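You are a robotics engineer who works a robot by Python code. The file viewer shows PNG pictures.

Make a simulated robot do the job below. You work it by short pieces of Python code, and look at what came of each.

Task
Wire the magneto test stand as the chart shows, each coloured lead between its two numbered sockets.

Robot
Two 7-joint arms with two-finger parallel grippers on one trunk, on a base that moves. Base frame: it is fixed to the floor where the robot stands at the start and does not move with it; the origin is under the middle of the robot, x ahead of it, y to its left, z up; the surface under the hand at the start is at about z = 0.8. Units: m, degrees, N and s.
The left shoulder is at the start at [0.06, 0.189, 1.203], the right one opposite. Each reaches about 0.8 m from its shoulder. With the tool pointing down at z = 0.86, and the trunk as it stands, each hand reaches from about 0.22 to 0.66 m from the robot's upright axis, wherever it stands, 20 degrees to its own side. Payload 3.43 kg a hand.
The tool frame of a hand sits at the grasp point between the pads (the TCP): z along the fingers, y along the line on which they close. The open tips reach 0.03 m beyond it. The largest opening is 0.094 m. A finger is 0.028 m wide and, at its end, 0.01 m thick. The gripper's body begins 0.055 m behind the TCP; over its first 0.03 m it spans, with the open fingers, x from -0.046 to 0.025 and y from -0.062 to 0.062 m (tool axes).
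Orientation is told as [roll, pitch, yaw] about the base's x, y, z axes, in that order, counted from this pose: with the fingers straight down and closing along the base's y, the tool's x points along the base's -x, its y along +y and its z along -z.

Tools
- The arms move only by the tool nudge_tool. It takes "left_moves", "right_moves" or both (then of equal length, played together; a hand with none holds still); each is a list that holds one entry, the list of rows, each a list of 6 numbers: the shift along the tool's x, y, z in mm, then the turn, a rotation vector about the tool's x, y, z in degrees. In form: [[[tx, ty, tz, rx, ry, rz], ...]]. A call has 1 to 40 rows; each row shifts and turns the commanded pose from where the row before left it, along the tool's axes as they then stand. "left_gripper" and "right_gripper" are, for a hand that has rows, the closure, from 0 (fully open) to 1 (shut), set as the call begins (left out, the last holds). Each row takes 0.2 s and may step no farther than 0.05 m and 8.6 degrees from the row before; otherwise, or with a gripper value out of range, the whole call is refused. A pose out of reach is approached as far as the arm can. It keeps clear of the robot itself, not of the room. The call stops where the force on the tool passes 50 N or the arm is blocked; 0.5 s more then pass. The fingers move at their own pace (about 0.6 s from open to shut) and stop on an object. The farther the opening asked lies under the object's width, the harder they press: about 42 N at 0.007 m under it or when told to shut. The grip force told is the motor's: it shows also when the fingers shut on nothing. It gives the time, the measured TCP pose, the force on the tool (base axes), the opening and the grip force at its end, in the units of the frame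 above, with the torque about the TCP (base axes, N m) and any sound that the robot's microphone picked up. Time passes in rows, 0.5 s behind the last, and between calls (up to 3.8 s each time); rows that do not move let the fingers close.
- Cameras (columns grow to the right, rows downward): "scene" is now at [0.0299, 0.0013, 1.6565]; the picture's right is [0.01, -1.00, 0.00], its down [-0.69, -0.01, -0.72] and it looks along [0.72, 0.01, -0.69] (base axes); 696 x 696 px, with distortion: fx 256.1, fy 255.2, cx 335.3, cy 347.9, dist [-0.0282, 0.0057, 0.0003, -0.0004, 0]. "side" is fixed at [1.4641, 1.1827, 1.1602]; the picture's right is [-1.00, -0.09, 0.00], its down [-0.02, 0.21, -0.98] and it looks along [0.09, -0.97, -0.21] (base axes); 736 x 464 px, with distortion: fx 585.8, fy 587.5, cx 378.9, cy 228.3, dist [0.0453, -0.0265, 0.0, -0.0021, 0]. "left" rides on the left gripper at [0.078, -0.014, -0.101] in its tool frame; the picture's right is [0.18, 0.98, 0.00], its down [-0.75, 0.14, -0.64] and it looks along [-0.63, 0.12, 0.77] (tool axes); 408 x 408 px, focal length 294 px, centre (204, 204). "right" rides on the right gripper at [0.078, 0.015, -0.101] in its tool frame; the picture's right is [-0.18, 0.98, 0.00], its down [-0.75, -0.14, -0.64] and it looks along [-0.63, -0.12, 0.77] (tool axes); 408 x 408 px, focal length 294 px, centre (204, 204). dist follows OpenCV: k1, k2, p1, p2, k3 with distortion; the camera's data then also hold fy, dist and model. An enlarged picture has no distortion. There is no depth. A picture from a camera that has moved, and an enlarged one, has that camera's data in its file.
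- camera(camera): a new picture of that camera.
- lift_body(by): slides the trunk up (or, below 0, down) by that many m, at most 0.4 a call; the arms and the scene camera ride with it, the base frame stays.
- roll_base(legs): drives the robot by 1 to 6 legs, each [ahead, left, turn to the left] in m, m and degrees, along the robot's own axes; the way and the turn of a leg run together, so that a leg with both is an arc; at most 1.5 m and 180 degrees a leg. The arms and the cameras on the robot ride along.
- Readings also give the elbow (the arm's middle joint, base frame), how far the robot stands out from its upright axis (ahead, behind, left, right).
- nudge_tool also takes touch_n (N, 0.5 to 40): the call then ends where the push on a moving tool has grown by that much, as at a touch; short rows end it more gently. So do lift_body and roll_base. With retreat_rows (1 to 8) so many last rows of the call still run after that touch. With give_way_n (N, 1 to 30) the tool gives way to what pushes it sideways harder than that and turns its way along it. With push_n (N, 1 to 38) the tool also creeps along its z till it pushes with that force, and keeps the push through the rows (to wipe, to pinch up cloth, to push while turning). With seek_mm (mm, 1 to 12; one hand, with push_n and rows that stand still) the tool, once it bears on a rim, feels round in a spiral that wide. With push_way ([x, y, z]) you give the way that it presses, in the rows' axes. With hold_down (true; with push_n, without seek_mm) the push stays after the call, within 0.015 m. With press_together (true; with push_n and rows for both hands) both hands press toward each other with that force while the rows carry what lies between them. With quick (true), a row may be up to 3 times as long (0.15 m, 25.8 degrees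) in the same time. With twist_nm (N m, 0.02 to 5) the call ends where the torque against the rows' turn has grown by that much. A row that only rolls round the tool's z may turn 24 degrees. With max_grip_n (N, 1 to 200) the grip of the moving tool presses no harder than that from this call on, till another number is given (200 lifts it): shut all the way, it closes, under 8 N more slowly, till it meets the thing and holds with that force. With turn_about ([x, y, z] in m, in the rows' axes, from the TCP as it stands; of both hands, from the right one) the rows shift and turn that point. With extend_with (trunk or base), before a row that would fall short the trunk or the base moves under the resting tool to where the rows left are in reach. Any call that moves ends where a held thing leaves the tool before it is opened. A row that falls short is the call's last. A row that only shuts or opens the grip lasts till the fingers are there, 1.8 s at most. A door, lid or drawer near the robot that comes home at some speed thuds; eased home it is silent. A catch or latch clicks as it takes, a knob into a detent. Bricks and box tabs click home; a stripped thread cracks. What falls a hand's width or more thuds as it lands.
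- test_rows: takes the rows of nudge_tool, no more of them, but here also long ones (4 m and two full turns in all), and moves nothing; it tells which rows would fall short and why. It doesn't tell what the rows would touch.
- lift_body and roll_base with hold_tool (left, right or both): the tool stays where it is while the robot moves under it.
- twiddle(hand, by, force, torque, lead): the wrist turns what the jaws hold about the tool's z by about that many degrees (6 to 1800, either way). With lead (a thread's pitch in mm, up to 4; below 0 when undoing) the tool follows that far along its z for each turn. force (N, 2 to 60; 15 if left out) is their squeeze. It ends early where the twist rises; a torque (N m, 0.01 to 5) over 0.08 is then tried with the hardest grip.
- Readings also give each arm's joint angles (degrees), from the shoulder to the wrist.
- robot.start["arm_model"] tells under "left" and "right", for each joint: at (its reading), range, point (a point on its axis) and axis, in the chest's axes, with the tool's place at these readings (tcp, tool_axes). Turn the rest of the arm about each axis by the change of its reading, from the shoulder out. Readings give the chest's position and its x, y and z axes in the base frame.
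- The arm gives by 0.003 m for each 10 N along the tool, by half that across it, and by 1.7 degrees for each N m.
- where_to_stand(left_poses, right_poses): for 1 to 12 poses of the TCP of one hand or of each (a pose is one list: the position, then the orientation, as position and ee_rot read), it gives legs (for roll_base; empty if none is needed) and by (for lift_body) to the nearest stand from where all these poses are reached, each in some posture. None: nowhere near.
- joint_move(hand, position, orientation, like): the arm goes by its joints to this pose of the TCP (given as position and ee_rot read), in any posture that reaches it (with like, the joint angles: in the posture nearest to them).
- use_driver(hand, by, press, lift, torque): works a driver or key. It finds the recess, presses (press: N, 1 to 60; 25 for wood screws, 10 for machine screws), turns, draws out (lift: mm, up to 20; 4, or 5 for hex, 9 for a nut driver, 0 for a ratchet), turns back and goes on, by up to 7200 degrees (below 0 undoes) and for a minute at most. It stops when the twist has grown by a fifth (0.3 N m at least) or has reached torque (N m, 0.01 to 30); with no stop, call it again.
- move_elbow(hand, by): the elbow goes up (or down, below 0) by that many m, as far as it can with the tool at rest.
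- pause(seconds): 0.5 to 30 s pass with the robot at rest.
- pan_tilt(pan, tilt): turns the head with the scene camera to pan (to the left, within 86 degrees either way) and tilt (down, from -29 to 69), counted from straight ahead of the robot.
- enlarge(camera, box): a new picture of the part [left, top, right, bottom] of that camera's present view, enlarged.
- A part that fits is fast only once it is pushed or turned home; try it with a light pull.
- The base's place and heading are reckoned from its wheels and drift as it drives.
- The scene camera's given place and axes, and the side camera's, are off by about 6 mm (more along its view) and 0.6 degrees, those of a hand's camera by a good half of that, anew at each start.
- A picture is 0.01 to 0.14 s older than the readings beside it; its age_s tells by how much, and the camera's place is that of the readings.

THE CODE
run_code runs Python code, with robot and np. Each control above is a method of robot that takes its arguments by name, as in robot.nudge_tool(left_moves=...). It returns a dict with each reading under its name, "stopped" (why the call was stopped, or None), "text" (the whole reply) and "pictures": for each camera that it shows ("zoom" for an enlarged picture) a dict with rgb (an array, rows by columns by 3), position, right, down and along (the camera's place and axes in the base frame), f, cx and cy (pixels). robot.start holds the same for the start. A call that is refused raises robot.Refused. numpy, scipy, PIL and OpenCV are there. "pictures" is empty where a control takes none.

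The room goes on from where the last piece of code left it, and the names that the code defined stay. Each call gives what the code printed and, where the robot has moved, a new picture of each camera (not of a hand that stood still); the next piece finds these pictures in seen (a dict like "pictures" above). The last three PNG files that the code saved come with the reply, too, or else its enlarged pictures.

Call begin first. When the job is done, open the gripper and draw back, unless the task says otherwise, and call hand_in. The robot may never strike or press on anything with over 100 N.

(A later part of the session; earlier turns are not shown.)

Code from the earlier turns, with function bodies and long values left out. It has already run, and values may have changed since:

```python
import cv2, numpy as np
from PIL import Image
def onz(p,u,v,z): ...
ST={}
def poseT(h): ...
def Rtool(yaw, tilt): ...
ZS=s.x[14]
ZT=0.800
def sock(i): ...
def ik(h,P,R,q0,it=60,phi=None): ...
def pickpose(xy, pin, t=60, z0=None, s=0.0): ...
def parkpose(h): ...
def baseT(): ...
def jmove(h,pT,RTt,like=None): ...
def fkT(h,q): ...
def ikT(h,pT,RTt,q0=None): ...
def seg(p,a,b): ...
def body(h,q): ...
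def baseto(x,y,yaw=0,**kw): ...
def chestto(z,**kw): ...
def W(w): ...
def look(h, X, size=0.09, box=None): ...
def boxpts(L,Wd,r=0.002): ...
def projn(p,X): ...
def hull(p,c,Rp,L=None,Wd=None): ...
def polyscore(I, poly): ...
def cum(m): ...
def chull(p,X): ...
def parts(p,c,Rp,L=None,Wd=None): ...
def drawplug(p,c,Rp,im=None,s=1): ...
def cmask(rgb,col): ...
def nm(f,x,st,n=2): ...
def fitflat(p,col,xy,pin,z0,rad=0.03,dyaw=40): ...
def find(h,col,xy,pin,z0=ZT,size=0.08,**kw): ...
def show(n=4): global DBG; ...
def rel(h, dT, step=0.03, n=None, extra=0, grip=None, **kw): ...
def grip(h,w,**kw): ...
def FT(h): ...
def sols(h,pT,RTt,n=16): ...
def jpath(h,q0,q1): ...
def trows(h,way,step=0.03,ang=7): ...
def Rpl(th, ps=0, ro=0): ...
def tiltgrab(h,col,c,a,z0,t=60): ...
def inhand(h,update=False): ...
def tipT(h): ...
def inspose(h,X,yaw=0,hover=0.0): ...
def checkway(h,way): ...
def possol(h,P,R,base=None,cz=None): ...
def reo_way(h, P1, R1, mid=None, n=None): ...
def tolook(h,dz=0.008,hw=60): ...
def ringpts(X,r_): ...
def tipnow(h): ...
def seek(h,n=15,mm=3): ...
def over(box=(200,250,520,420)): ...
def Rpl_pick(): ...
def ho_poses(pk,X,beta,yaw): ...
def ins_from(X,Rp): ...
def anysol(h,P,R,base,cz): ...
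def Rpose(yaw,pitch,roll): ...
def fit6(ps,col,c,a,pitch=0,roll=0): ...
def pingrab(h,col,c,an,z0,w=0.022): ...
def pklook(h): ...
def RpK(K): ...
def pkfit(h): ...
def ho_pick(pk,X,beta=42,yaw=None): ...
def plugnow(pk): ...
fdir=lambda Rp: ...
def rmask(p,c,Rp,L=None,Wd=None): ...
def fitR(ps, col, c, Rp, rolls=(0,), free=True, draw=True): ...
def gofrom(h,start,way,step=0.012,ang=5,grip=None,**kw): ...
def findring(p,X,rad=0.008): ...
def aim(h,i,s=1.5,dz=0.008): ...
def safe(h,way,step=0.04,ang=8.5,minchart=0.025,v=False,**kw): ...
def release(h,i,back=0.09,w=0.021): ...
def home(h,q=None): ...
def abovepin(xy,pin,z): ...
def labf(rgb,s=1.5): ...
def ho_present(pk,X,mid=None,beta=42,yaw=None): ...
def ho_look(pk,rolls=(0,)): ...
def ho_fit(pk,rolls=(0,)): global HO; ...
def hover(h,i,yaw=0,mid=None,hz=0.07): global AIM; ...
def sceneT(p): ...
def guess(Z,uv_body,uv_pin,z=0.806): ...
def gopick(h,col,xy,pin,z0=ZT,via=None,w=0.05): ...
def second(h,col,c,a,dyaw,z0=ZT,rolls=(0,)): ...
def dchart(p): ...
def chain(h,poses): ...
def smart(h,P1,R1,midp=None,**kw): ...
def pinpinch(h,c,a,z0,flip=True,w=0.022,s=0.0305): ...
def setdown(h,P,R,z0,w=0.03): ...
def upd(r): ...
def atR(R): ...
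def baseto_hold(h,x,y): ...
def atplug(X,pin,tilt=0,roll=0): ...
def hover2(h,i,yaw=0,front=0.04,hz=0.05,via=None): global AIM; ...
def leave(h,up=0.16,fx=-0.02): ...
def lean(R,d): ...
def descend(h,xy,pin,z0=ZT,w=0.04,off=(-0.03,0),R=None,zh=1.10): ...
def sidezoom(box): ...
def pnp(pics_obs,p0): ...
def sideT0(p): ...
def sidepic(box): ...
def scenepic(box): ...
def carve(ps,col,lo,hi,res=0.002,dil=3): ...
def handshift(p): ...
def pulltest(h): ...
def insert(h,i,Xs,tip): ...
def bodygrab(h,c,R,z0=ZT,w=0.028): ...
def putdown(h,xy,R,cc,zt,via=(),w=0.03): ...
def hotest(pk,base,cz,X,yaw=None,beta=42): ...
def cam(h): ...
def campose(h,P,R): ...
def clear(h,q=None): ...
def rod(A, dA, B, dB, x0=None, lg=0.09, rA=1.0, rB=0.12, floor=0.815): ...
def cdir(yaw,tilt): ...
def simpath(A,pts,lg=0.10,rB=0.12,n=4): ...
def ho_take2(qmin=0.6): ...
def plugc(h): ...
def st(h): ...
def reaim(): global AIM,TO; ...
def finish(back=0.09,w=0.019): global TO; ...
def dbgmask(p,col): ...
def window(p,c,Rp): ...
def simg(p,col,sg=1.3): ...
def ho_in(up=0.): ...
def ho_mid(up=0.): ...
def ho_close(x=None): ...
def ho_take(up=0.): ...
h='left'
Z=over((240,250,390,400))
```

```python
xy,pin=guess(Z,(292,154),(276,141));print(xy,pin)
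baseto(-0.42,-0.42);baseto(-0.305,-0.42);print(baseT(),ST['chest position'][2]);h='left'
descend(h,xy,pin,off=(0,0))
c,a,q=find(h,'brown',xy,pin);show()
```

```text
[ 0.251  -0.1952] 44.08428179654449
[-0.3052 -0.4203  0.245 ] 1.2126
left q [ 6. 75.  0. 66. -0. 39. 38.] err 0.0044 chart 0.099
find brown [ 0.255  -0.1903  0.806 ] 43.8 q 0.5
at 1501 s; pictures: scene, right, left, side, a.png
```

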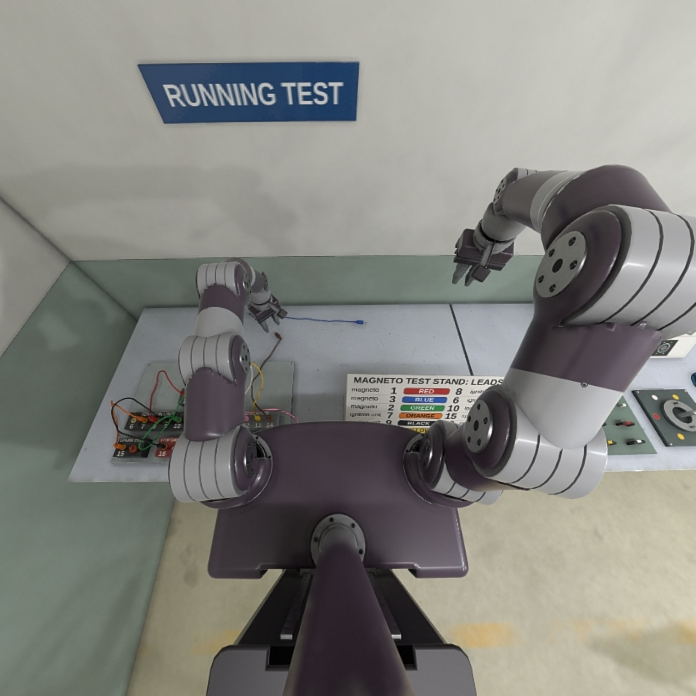

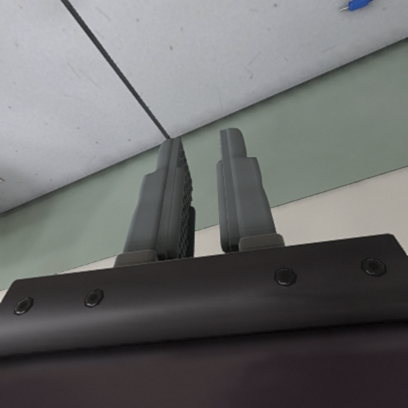

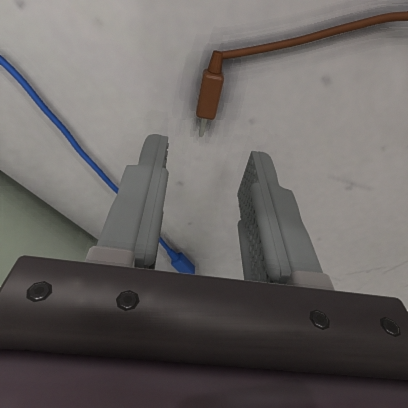

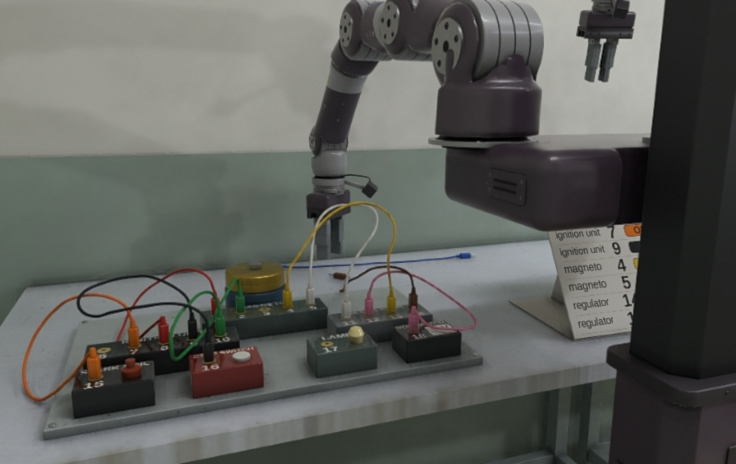

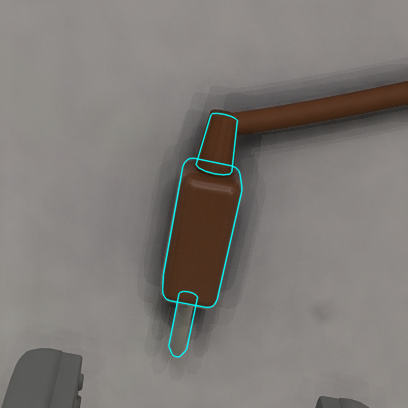

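```python
pingrab(h,'brown',c,[a,0,0],ZT,w=0.018)
assert 0.001<ST[h+'_width']<0.006
A=sock(14)+[0,0,0.036]
safe(h,chain(h,[atplug([0.255,-0.195,0.83],a,0),atplug([0.245,-0.33,0.87],0,0),atplug([0.20,-0.35,0.94],-5,0)]));st(h);cam(h)
chestto(1.35);st(h)
safe(h,chain(h,[atplug([0.10,-0.335,1.165],35,0)]));st(h);cam(h)
baseto(-0.43,-0.41);st(h)
safe(h,chain(h,[atplug([-0.05,-0.30,1.215],72,0)]));st(h);cam(h)
show()
```

```text
touch True dz 0.0006 [-0.8202 -0.6223  0.5   ]
width 0.0017 42.0 [ 0.2855 -0.3442  1.1   ]
plug [ 0.2   -0.351  0.94 ] d 0.317 F [ 0.8 -0.   0.8] wall 0.147
plug [ 0.2   -0.349  1.071] d 0.364 F [-0.2 -0.  -0.3] wall 0.148
plug [ 0.097 -0.335  1.162] d 0.353 F [ 0.3  0.2 -0.4] wall 0.25
plug [-0.027 -0.324  1.162] d 0.305 F [ 0.1  0.2 -0.2] wall 0.373
plug [-0.05  -0.3    1.215] d 0.346 F [0.2 0.2 0.5] wall 0.394
at 1517 s; pictures: scene, right, left, side, a.png
```

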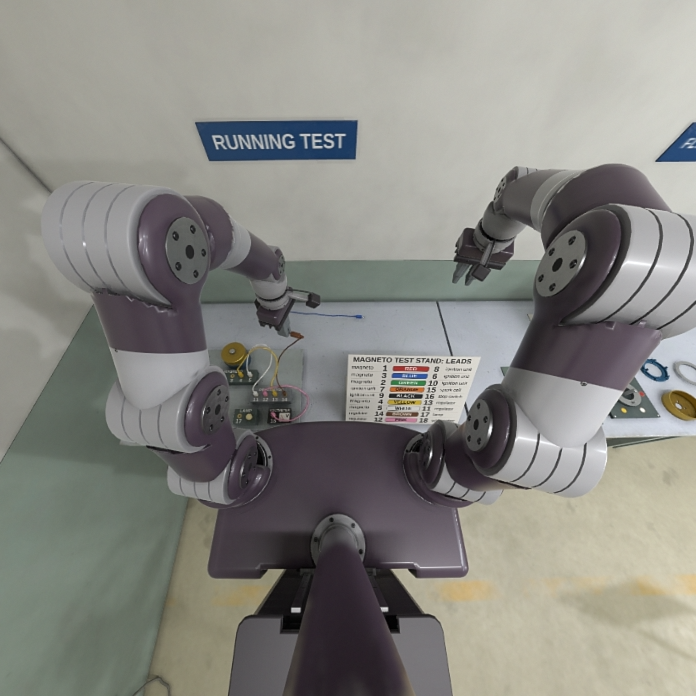

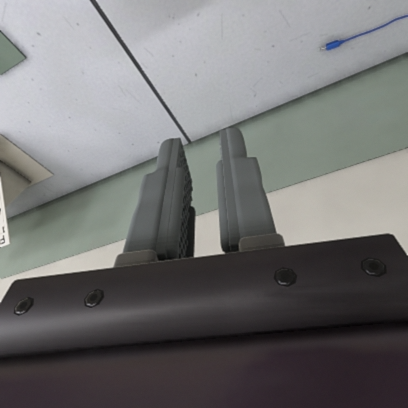

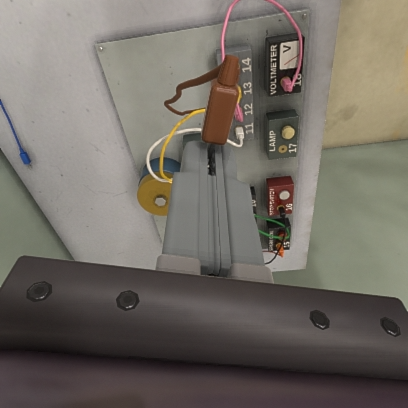

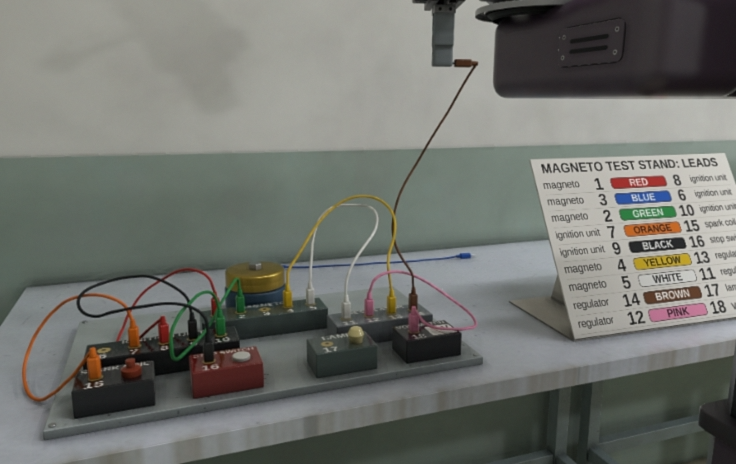

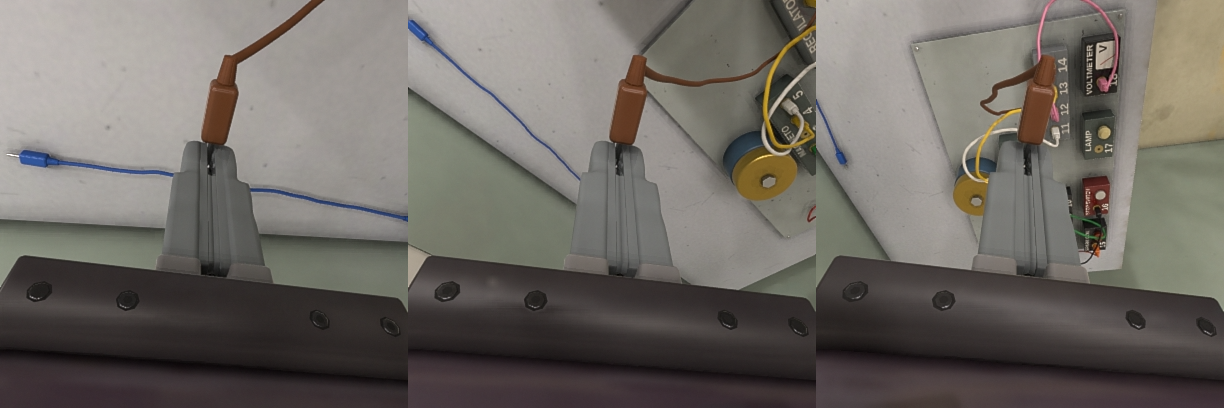

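```python
safe(h,chain(h,[atplug([-0.06,-0.28,1.20],80,0)]));st(h)
baseto(-0.60,-0.39);st(h)
chestto(1.28);baseto(-0.69,-0.37);st(h);cam(h)
safe(h,chain(h,[atplug([-0.30,-0.20,1.13],102,16)]));st(h)
chestto(1.20);baseto(-0.76,-0.30);st(h)
b=baseT();X=np.array([b[0]+0.40,b[1]+0.225,1.01])
P1,R1=ho_pick('left',X,42,30);safe(h,chain(h,[(P1,R1)]),v=True);st(h);cam(h)
show()
Image.fromarray(over((220,240,400,400))['rgb']).save('c.png')
```

```text
plug [-0.059 -0.279  1.201] d 0.327 F [-0.8 -0.9 -0.8] wall 0.406
plug [-0.225 -0.26   1.199] d 0.352 F [ 0.3 -0.1 -0.5] wall 0.571
plug [-0.317 -0.244  1.132] d 0.346 F [0.8 0.2 0.4] wall 0.604
plug [-0.299 -0.201  1.13 ] d 0.331 F [-0.9  0.2  0.6] wall 0.543
plug [-0.372 -0.131  1.045] d 0.345 F [ 0.2  0.6 -0.9] wall 0.474
left q [ 38.  25.  26. 114.  68.  46.  20.] err 0.0027 chart 0.36
plug [-0.359 -0.072  1.012] d 0.339 F [-0.9 -0.4 -0.4] wall 0.351
at 1530 s; pictures: scene, right, left, side, a.png, c.png
```

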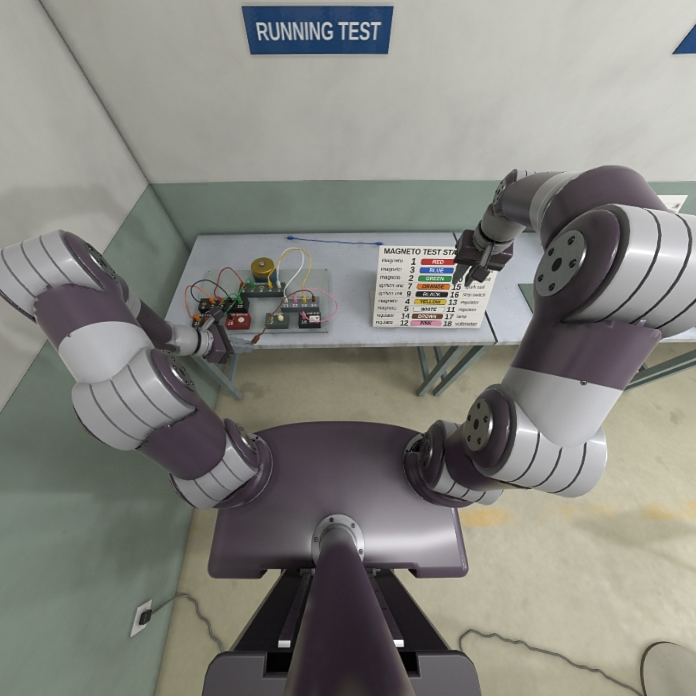

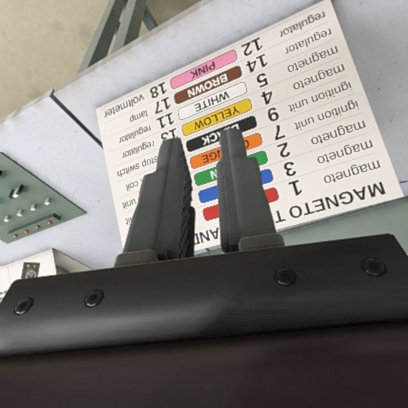

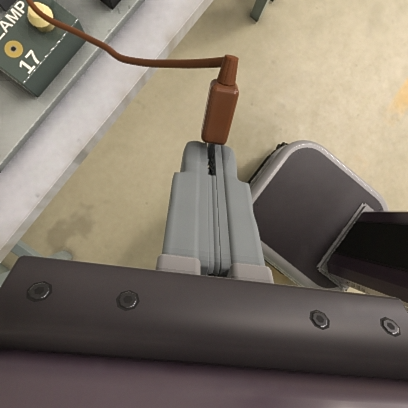

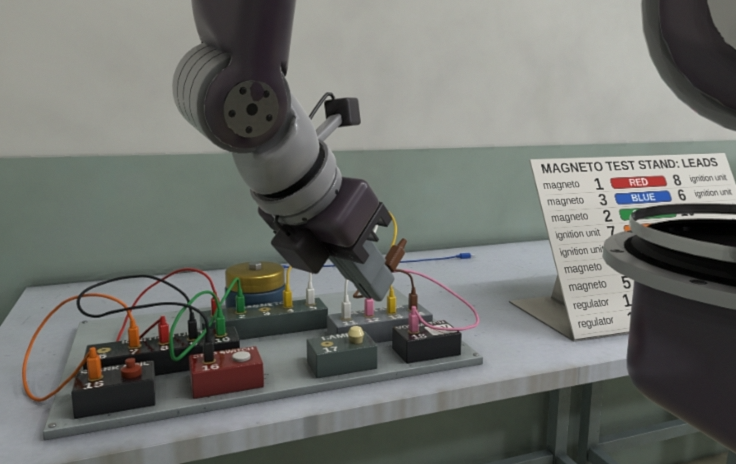

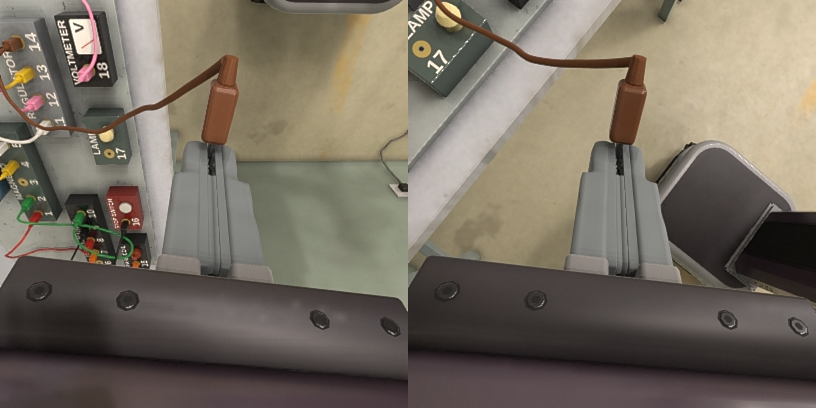

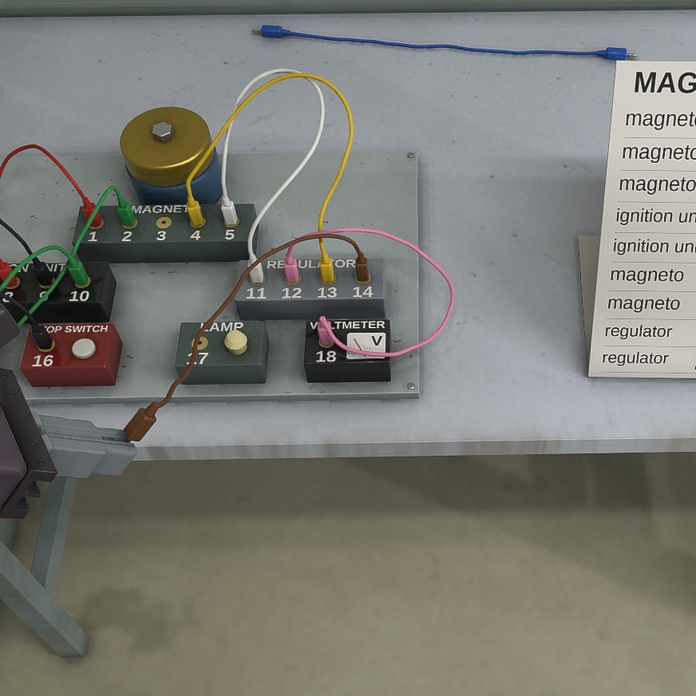

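```python
try:
    HO_=ho_look('left');assert HO_['q']>0.72 and np.abs(HO_['x'][:3]).max()<5 and np.abs(HO_['x'][3:6]).max()<8
    ho_take(2.0);home('left');h='right'
    P1,R1=inspose(h,[-0.30,-0.065,ZS],10,0.11);smart(h,P1,R1,v=True);cam(h)
finally: show()
```

```text
right q [-36.   5.  70.  74. 109.  39. -79.] err 0.0022 chart 0.329
fitR [ 0.6 -1.  -1.3  4.5 -0.4  0.4  0.  -0. ] q 0.84
between fingers (along, across, turn) [-0.1 -0.  -0.2] q 0.54
Traceback (most recent call last):
  File "code172", line 3, in <module>
    ho_take(2.0);home('left');h='right'
    ~~~~~~~^^^^^
  File "code151", line 30, in ho_take
    x,q=ho_in(up);assert q>0.6;ho_close()
                         ^^^^^
AssertionError
at 1541 s; pictures: scene, right, side, a.png
```

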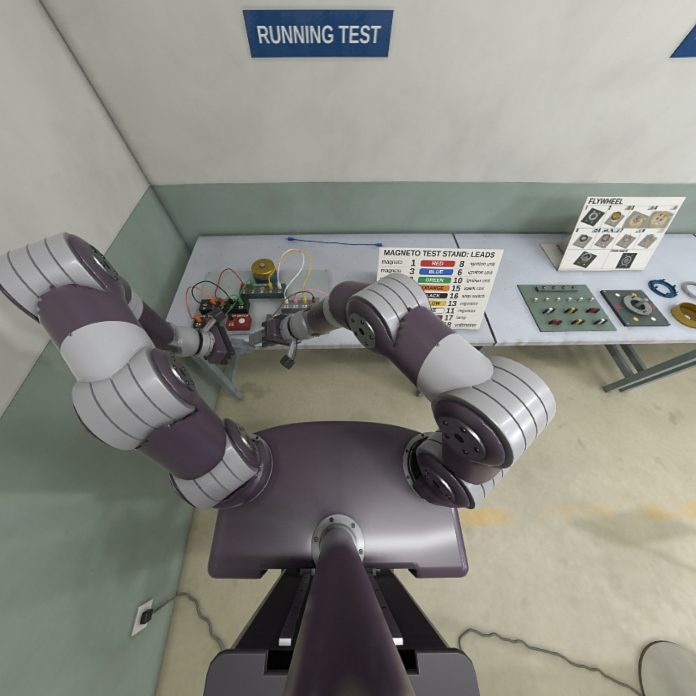

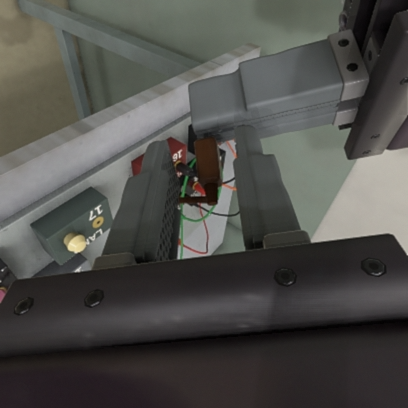

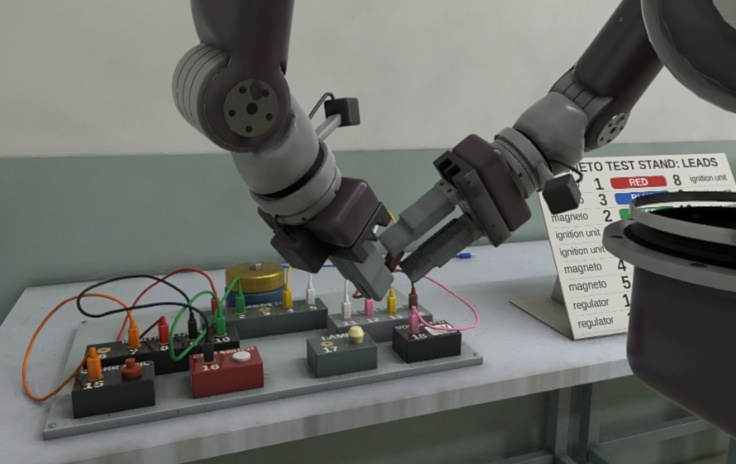

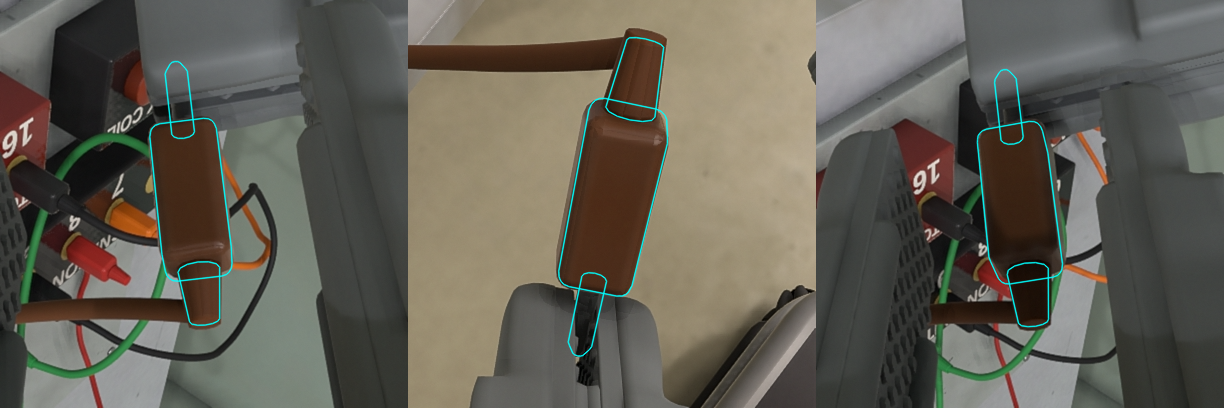

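```python
try:
    ho_close();home('left');h='right'
    P1,R1=inspose(h,[-0.30,-0.065,ZS],10,0.11);smart(h,P1,R1,v=True);cam(h)
    baseto(-0.69,-0.25);print(tipnow(h));cam(h)
finally: show()
Image.fromarray(over((220,240,400,400))['rgb']).save('c.png')
```

```text
width 0.0107 [0.2124 0.2343 1.2   ]
home left [ 22.  11.   8. 102.   0.  48.  -0.] [-0.3214  0.0417  1.2101]
right q [-56.  47.  19.  70. -45.  30.  83.] err 0.0011 chart 0.347
[-0.2291 -0.0182  0.9565]
at 1552 s; pictures: scene, right, left, side, a.png, c.png
```

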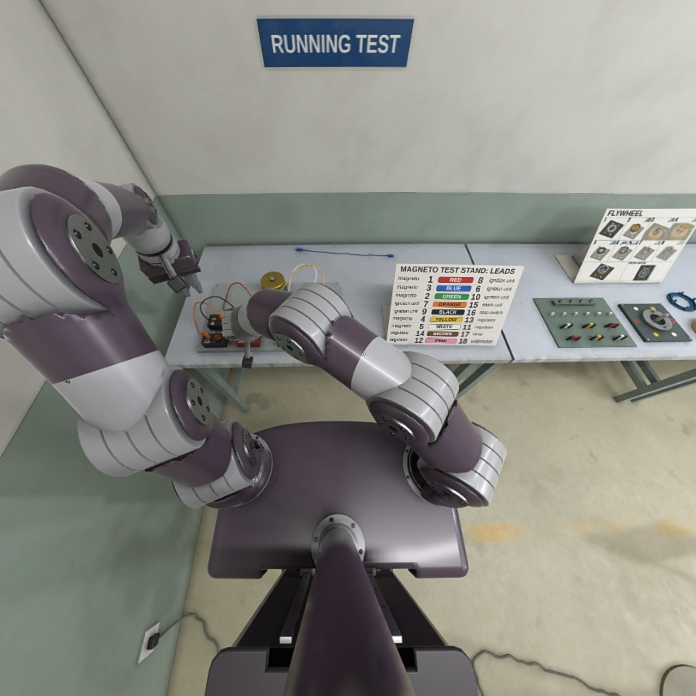

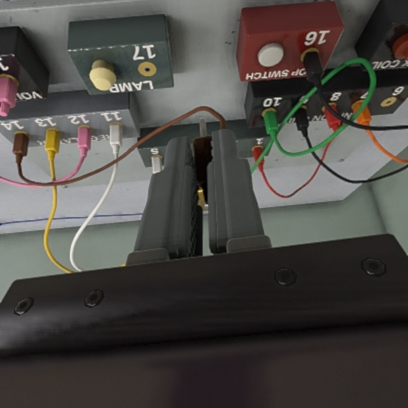

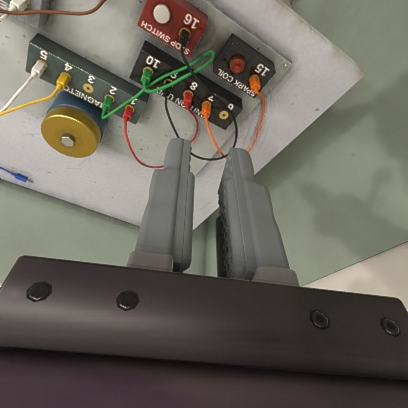

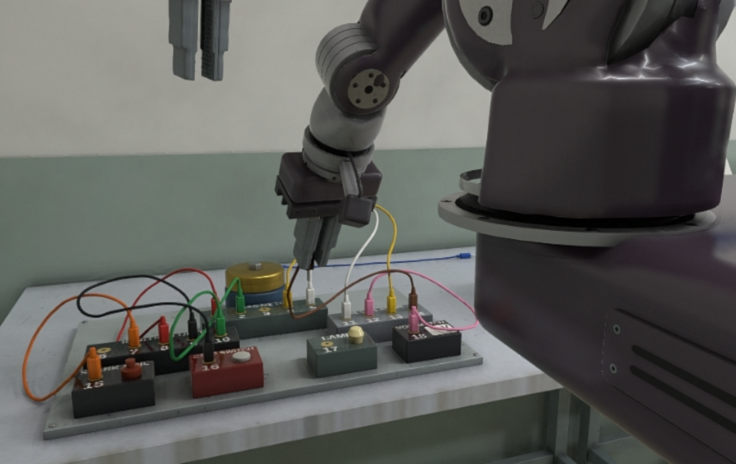

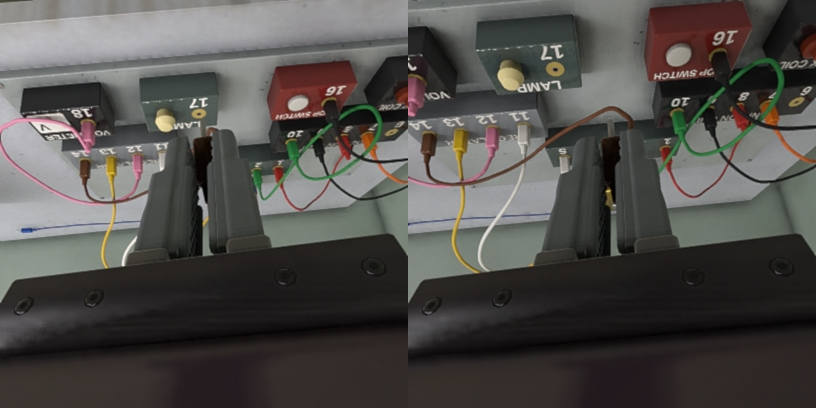

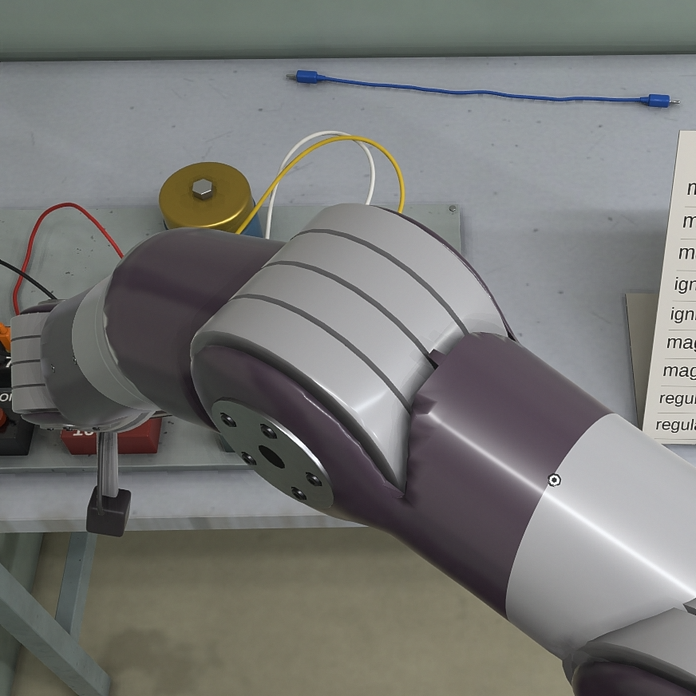

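```python
hover2(h,17,-4,front=0.02,hz=0.045,via=[(-0.20,-0.045,0.08)]);show()
```

```text
right q [-49.  67.  15.  52. -44.  35.  88.] err 0.0007 chart 0.336
F [ 0.4979 -0.1099  0.5   ]
ring-model [-1.  -2.4  0. ] q 0.95 tip-ring [ 0.4  3.4 15.8]
at 1554 s; pictures: scene, right, side, a.png
```

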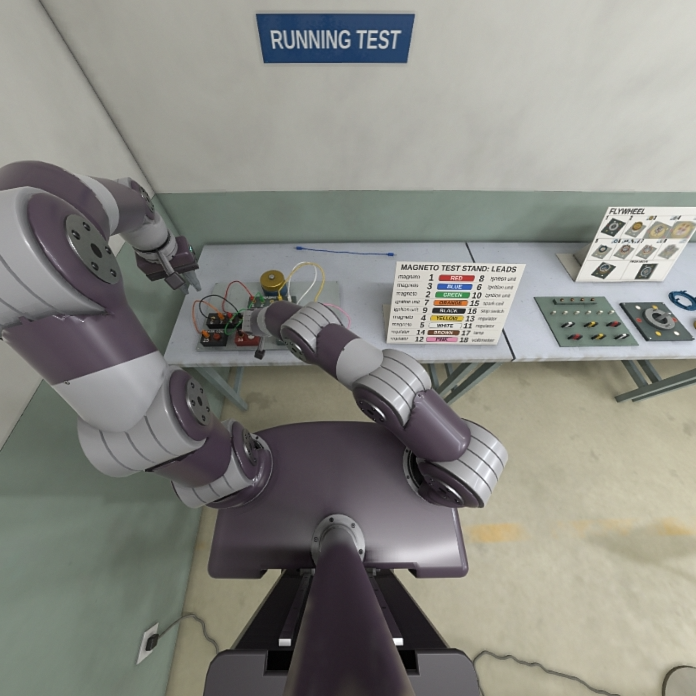

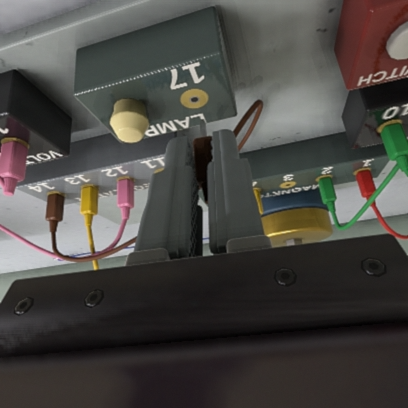

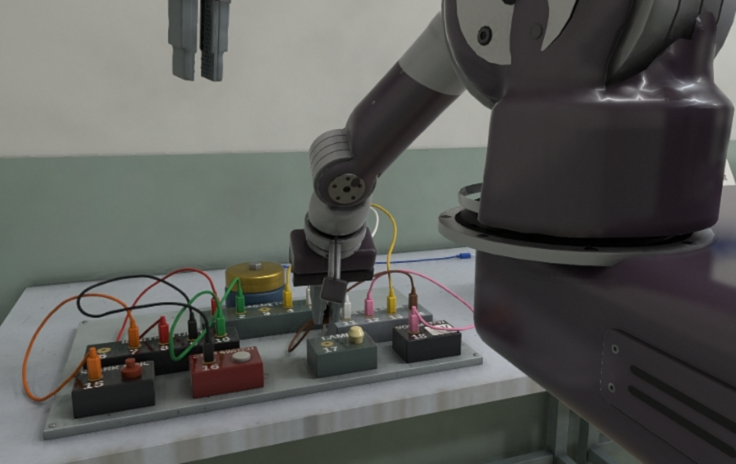

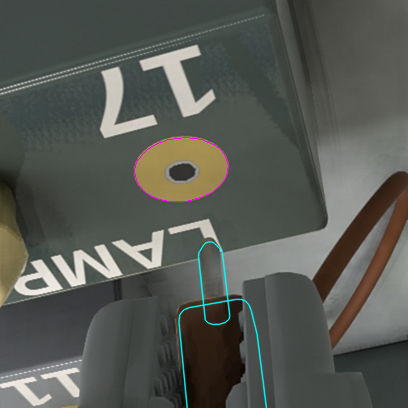

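```python
try: finish(w=0.018);cam(h)
finally: show()
r=rel(h,[-0.03,0,0.06],step=0.01,touch_n=3);assert not r['stopped']
P,R=poseT(h)
safe(h,chain(h,[(P+[-0.02,-0.12,0.1],Rtool(0,-25)),(P+[0.0,-0.32,0.22],Rtool(-10,-20))]),v=True)
home(h);chestto(1.40)
baseto(-0.55,-0.27)
Image.fromarray(sidezoom((250,240,470,379))).save('b.png')
Z=over((190,280,420,410));Image.fromarray(Z['rgb']).save('c.png')
```

```text
ring-model [-0. -0.  0.] q 0.95 tip-ring [ 0.4  3.4 15.7]
ring-model [0.2 0.6 0. ] q 0.94 tip-ring [-0.7 -0.6  4.6]
seek: heard snap depth -13.5 went [-1.   0.4 -6.1] tip-ring [  1.2  -1.4 -13.2]  it sank and bears again, or is held fro [-1.4316 -0.0255  0.3   ]
press [-4.3 -3.1 16.2] dz -0.3 None None
done 17 brown [-54.  52.  24.  62. -52.  35. 100.]
right q [-16.  -3.  13. 105. -12.  47.  32.] err 0.0007 chart 0.323
home right [15.  7. 14. 98.  0. 48. -1.] [-0.2353 -0.549   1.1932]
at 1582 s; pictures: scene, right, left, side, a.png, b.png, c.png
```

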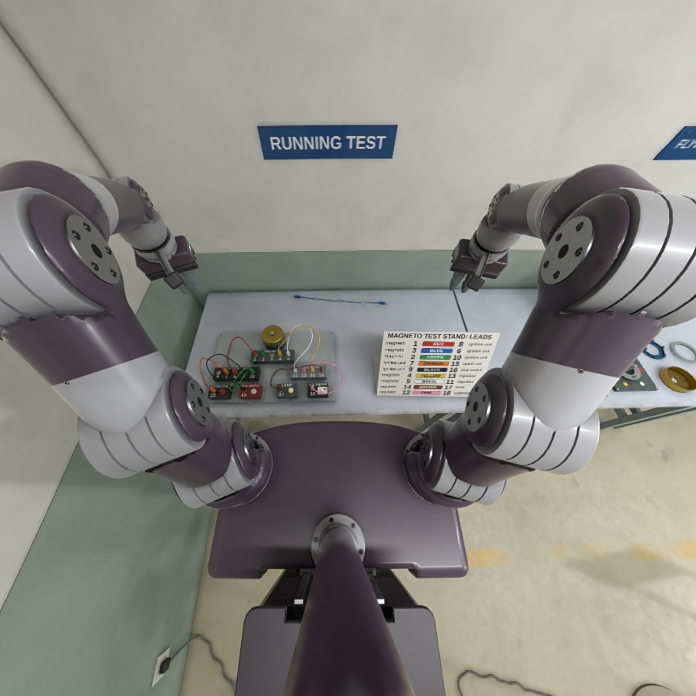

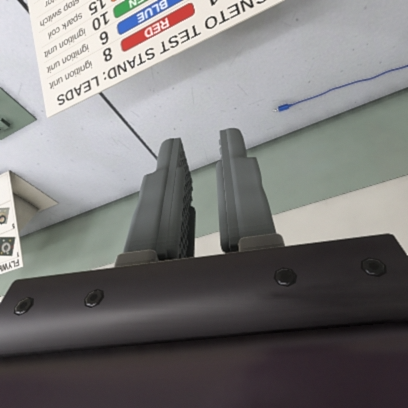

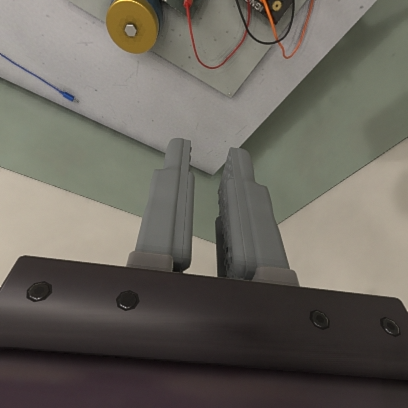

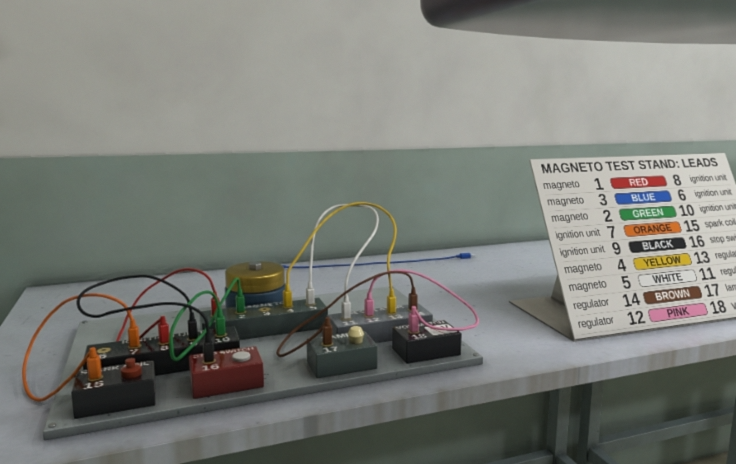

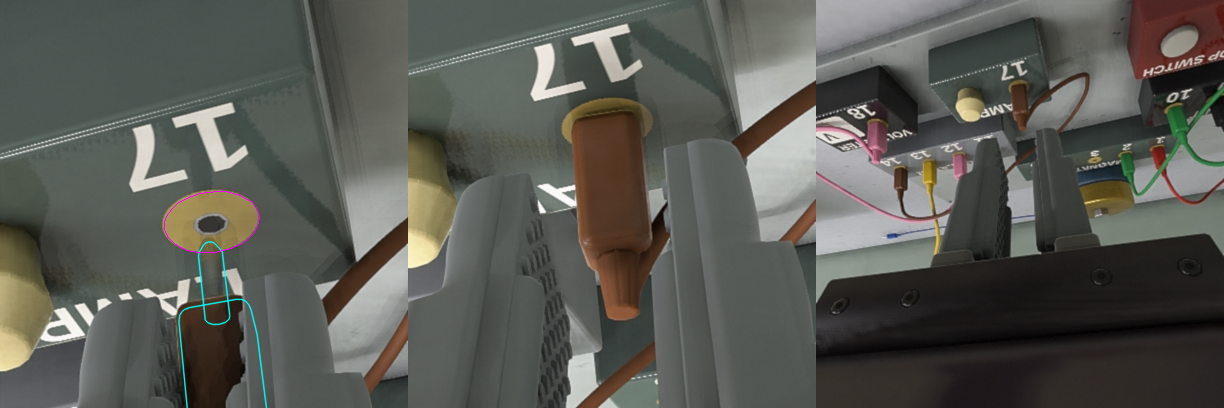

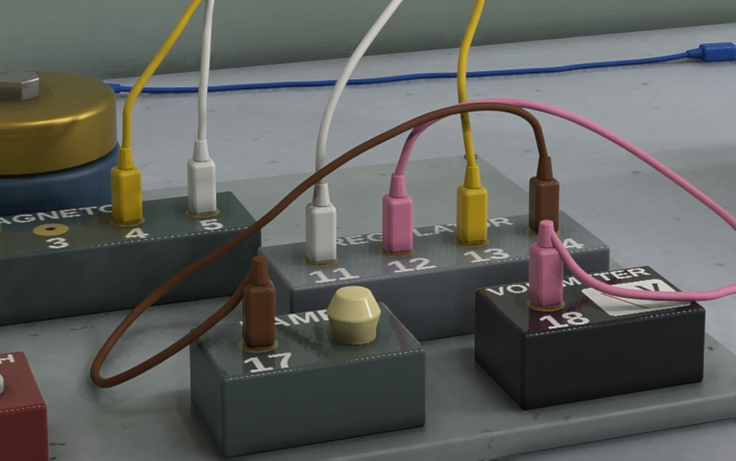

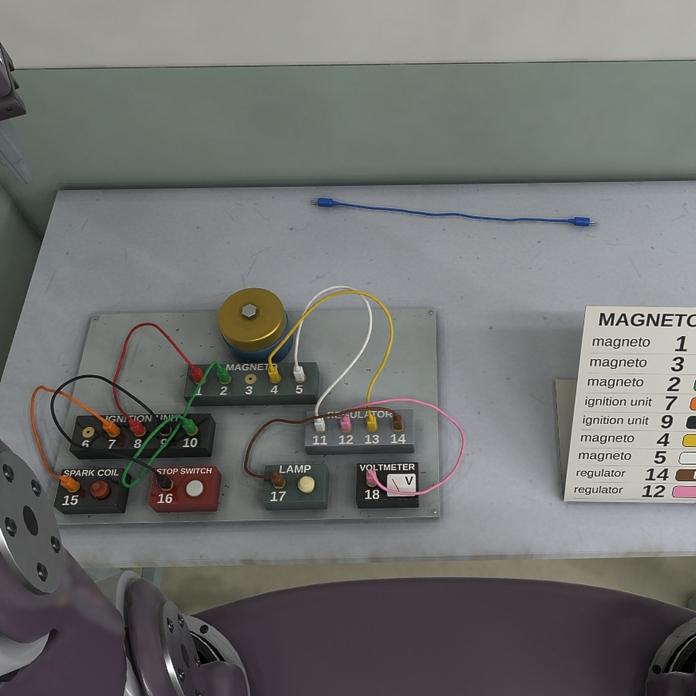

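```python
xy,pin=guess(Z,(581,222),(596,223));print(xy,pin)
baseto(-0.40,-0.37);chestto(1.22);baseto(-0.295,-0.37);print(baseT())
h='right';descend(h,xy,-93)
c,a,q=find(h,'blue',xy,-93);show();print(clear(h))
```

```text
[ 0.3157 -0.5184] -95.19280134588908
[-0.2947 -0.3761 -0.355 ]
right q [-2. 79.  6. 44.  0. 50. 94.] err 0.0036 chart 0.044
find blue [ 0.3209 -0.5146  0.806 ] -96.7 q 0.93
{'chart': np.float64(0.047), 'armlow': np.float64(1.033), 'wall': np.float64(0.039)}
at 1594 s; pictures: scene, right, left, side, a.png
```

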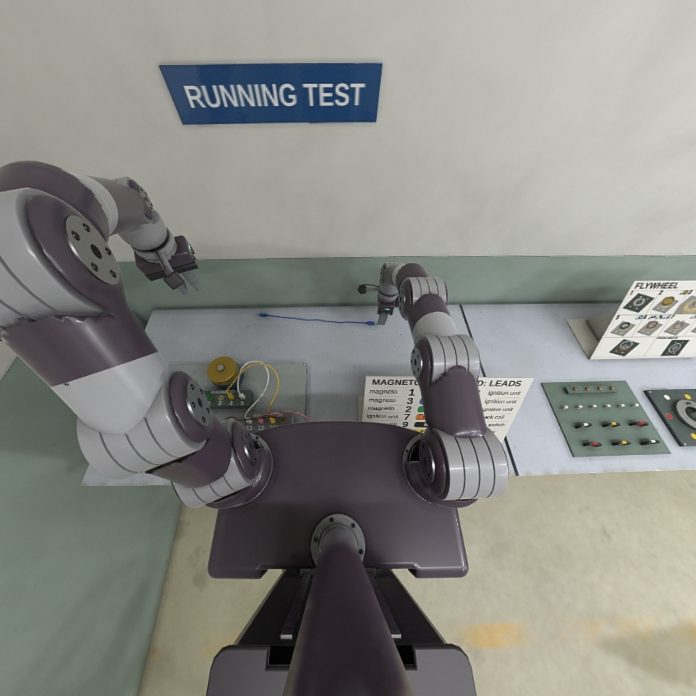

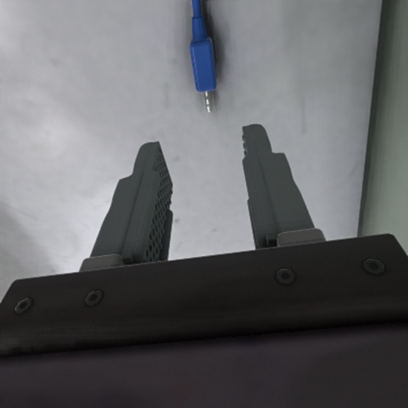

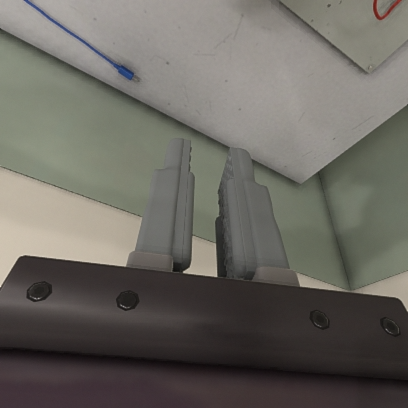

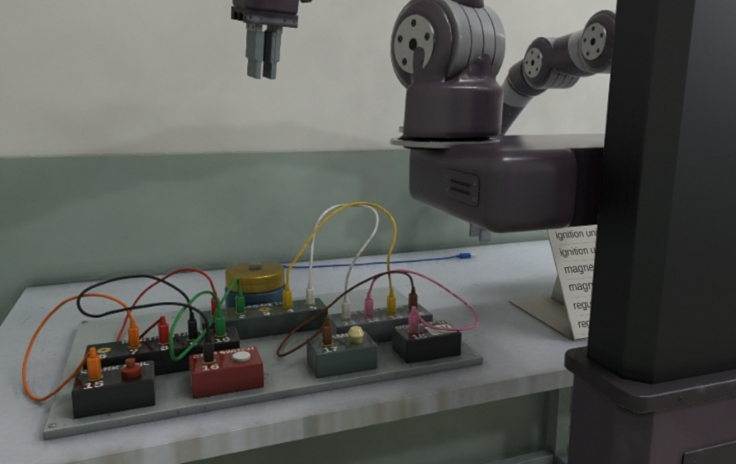

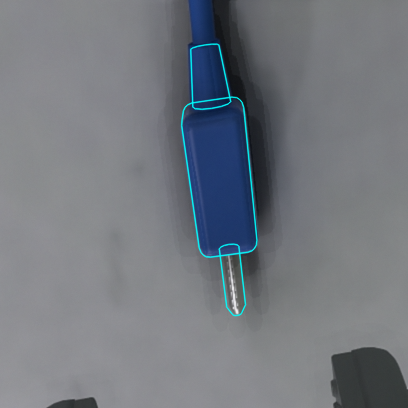

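```python
pingrab(h,'blue',c,[a,0,0],ZT,w=0.018)
assert 0.001<ST[h+'_width']<0.006
rel(h,[-0.005,0,0.02])
safe(h,chain(h,[atplug([0.24,-0.545,0.83],-107),atplug([0.175,-0.60,0.83],-112),atplug([0.175,-0.72,0.83],-108),atplug([0.18,-0.79,0.83],-104)]),v=True)
P,R=poseT(h);setdown(h,P,R,ZT,w=0.025)
safe(h,chain(h,[(poseT(h)[0]+[0,0.03,0.30],lean(poseT(h)[1],5))]))
home(h)
Z=over((220,270,460,400));Image.fromarray(Z['rgb']).save('b.png')
```

```text
touch True dz 0.0006 [-0.3223 -0.7322  1.2   ]
width 0.0019 42.0 [-0.1025  0.2636  0.3   ]
right q [32. 65. 20. 62. -0. 33. 72.] err 0.0027 chart 0.066
down True [ 0.1711 -0.8194  0.8312]
Traceback (most recent call last):
  File "code177", line 6, in <module>
    safe(h,chain(h,[(poseT(h)[0]+[0,0.03,0.30],lean(poseT(h)[1],5))]))
    ~~~~^^^^^^^^^^^^^^^^^^^^^^^^^^^^^^^^^^^^^^^^^^^^^^^^^^^^^^^^^^^^^^
  File "code47", line 11, in safe
    if 'every row is in reach' not in t or mc<minchart: raise RuntimeError(f'{h} chart {mc} q {np.round(q)} {t[:260]}')
                                                        ^^^^^^^^^^^^^^^^^^^^^^^^^^^^^^^^^^^^^^^^^^^^^^^^^^^^^^^^^^^^^^^
RuntimeError: right chart 0.101 q [30. 31. -2. 93.  3. 52. 73.] right hand would fall short: row 13 (row 13: joint 6 at its end (1 is at the shoulder); short by 0.016 m and 0.0 degrees; the last pose is in reach with the trunk moved by 0.05 m; with extend_with the robot looks for a place from which the rows are in reach)
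at 1608 s; pictures: scene, right, side
```

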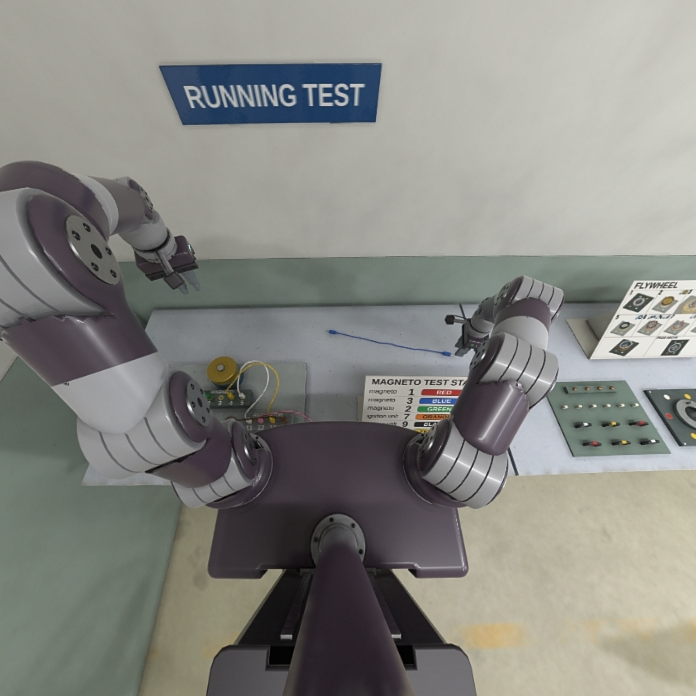

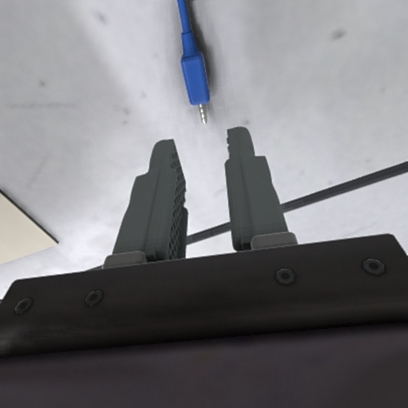

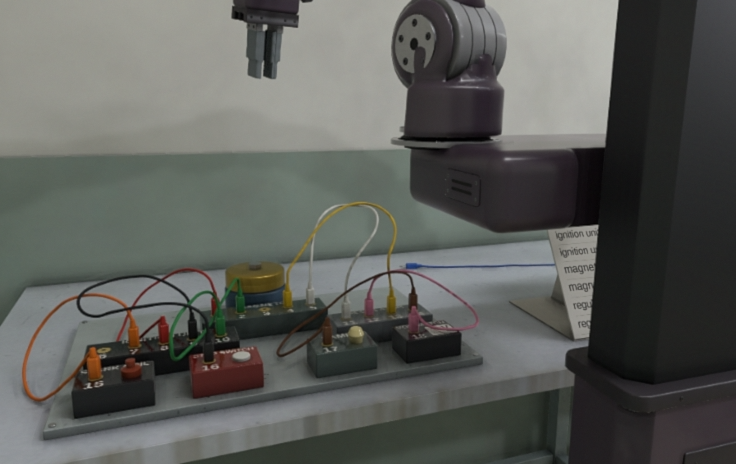

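```python
safe(h,chain(h,[(poseT(h)[0]+[0,0.06,0.22],lean(poseT(h)[1],10))]))
home(h)
Z=over((280,280,480,400));Image.fromarray(Z['rgb']).save('b.png')
q_=sceneT(Z);m=cmask(Z['rgb'],'blue');m[int(0.62*m.shape[0]):]=0
m2=cv2.morphologyEx(m.astype(np.uint8),cv2.MORPH_OPEN,np.ones((7,7),np.uint8));n,lb,stt,ce=cv2.connectedComponentsWithStats(m2)
print([(np.round(onz(q_,*ce[i],0.806),3).tolist(),int(stt[i,4])) for i in range(1,n)])
```

```text
home right [15.  6. 17. 96. -0. 49.  0.] [ 0.1566 -0.6689  1.208 ]
[([0.276, -0.366, 0.806], 284), ([0.174, -0.795, 0.806], 349)]
at 1613 s; pictures: scene, right, side, b.png
```

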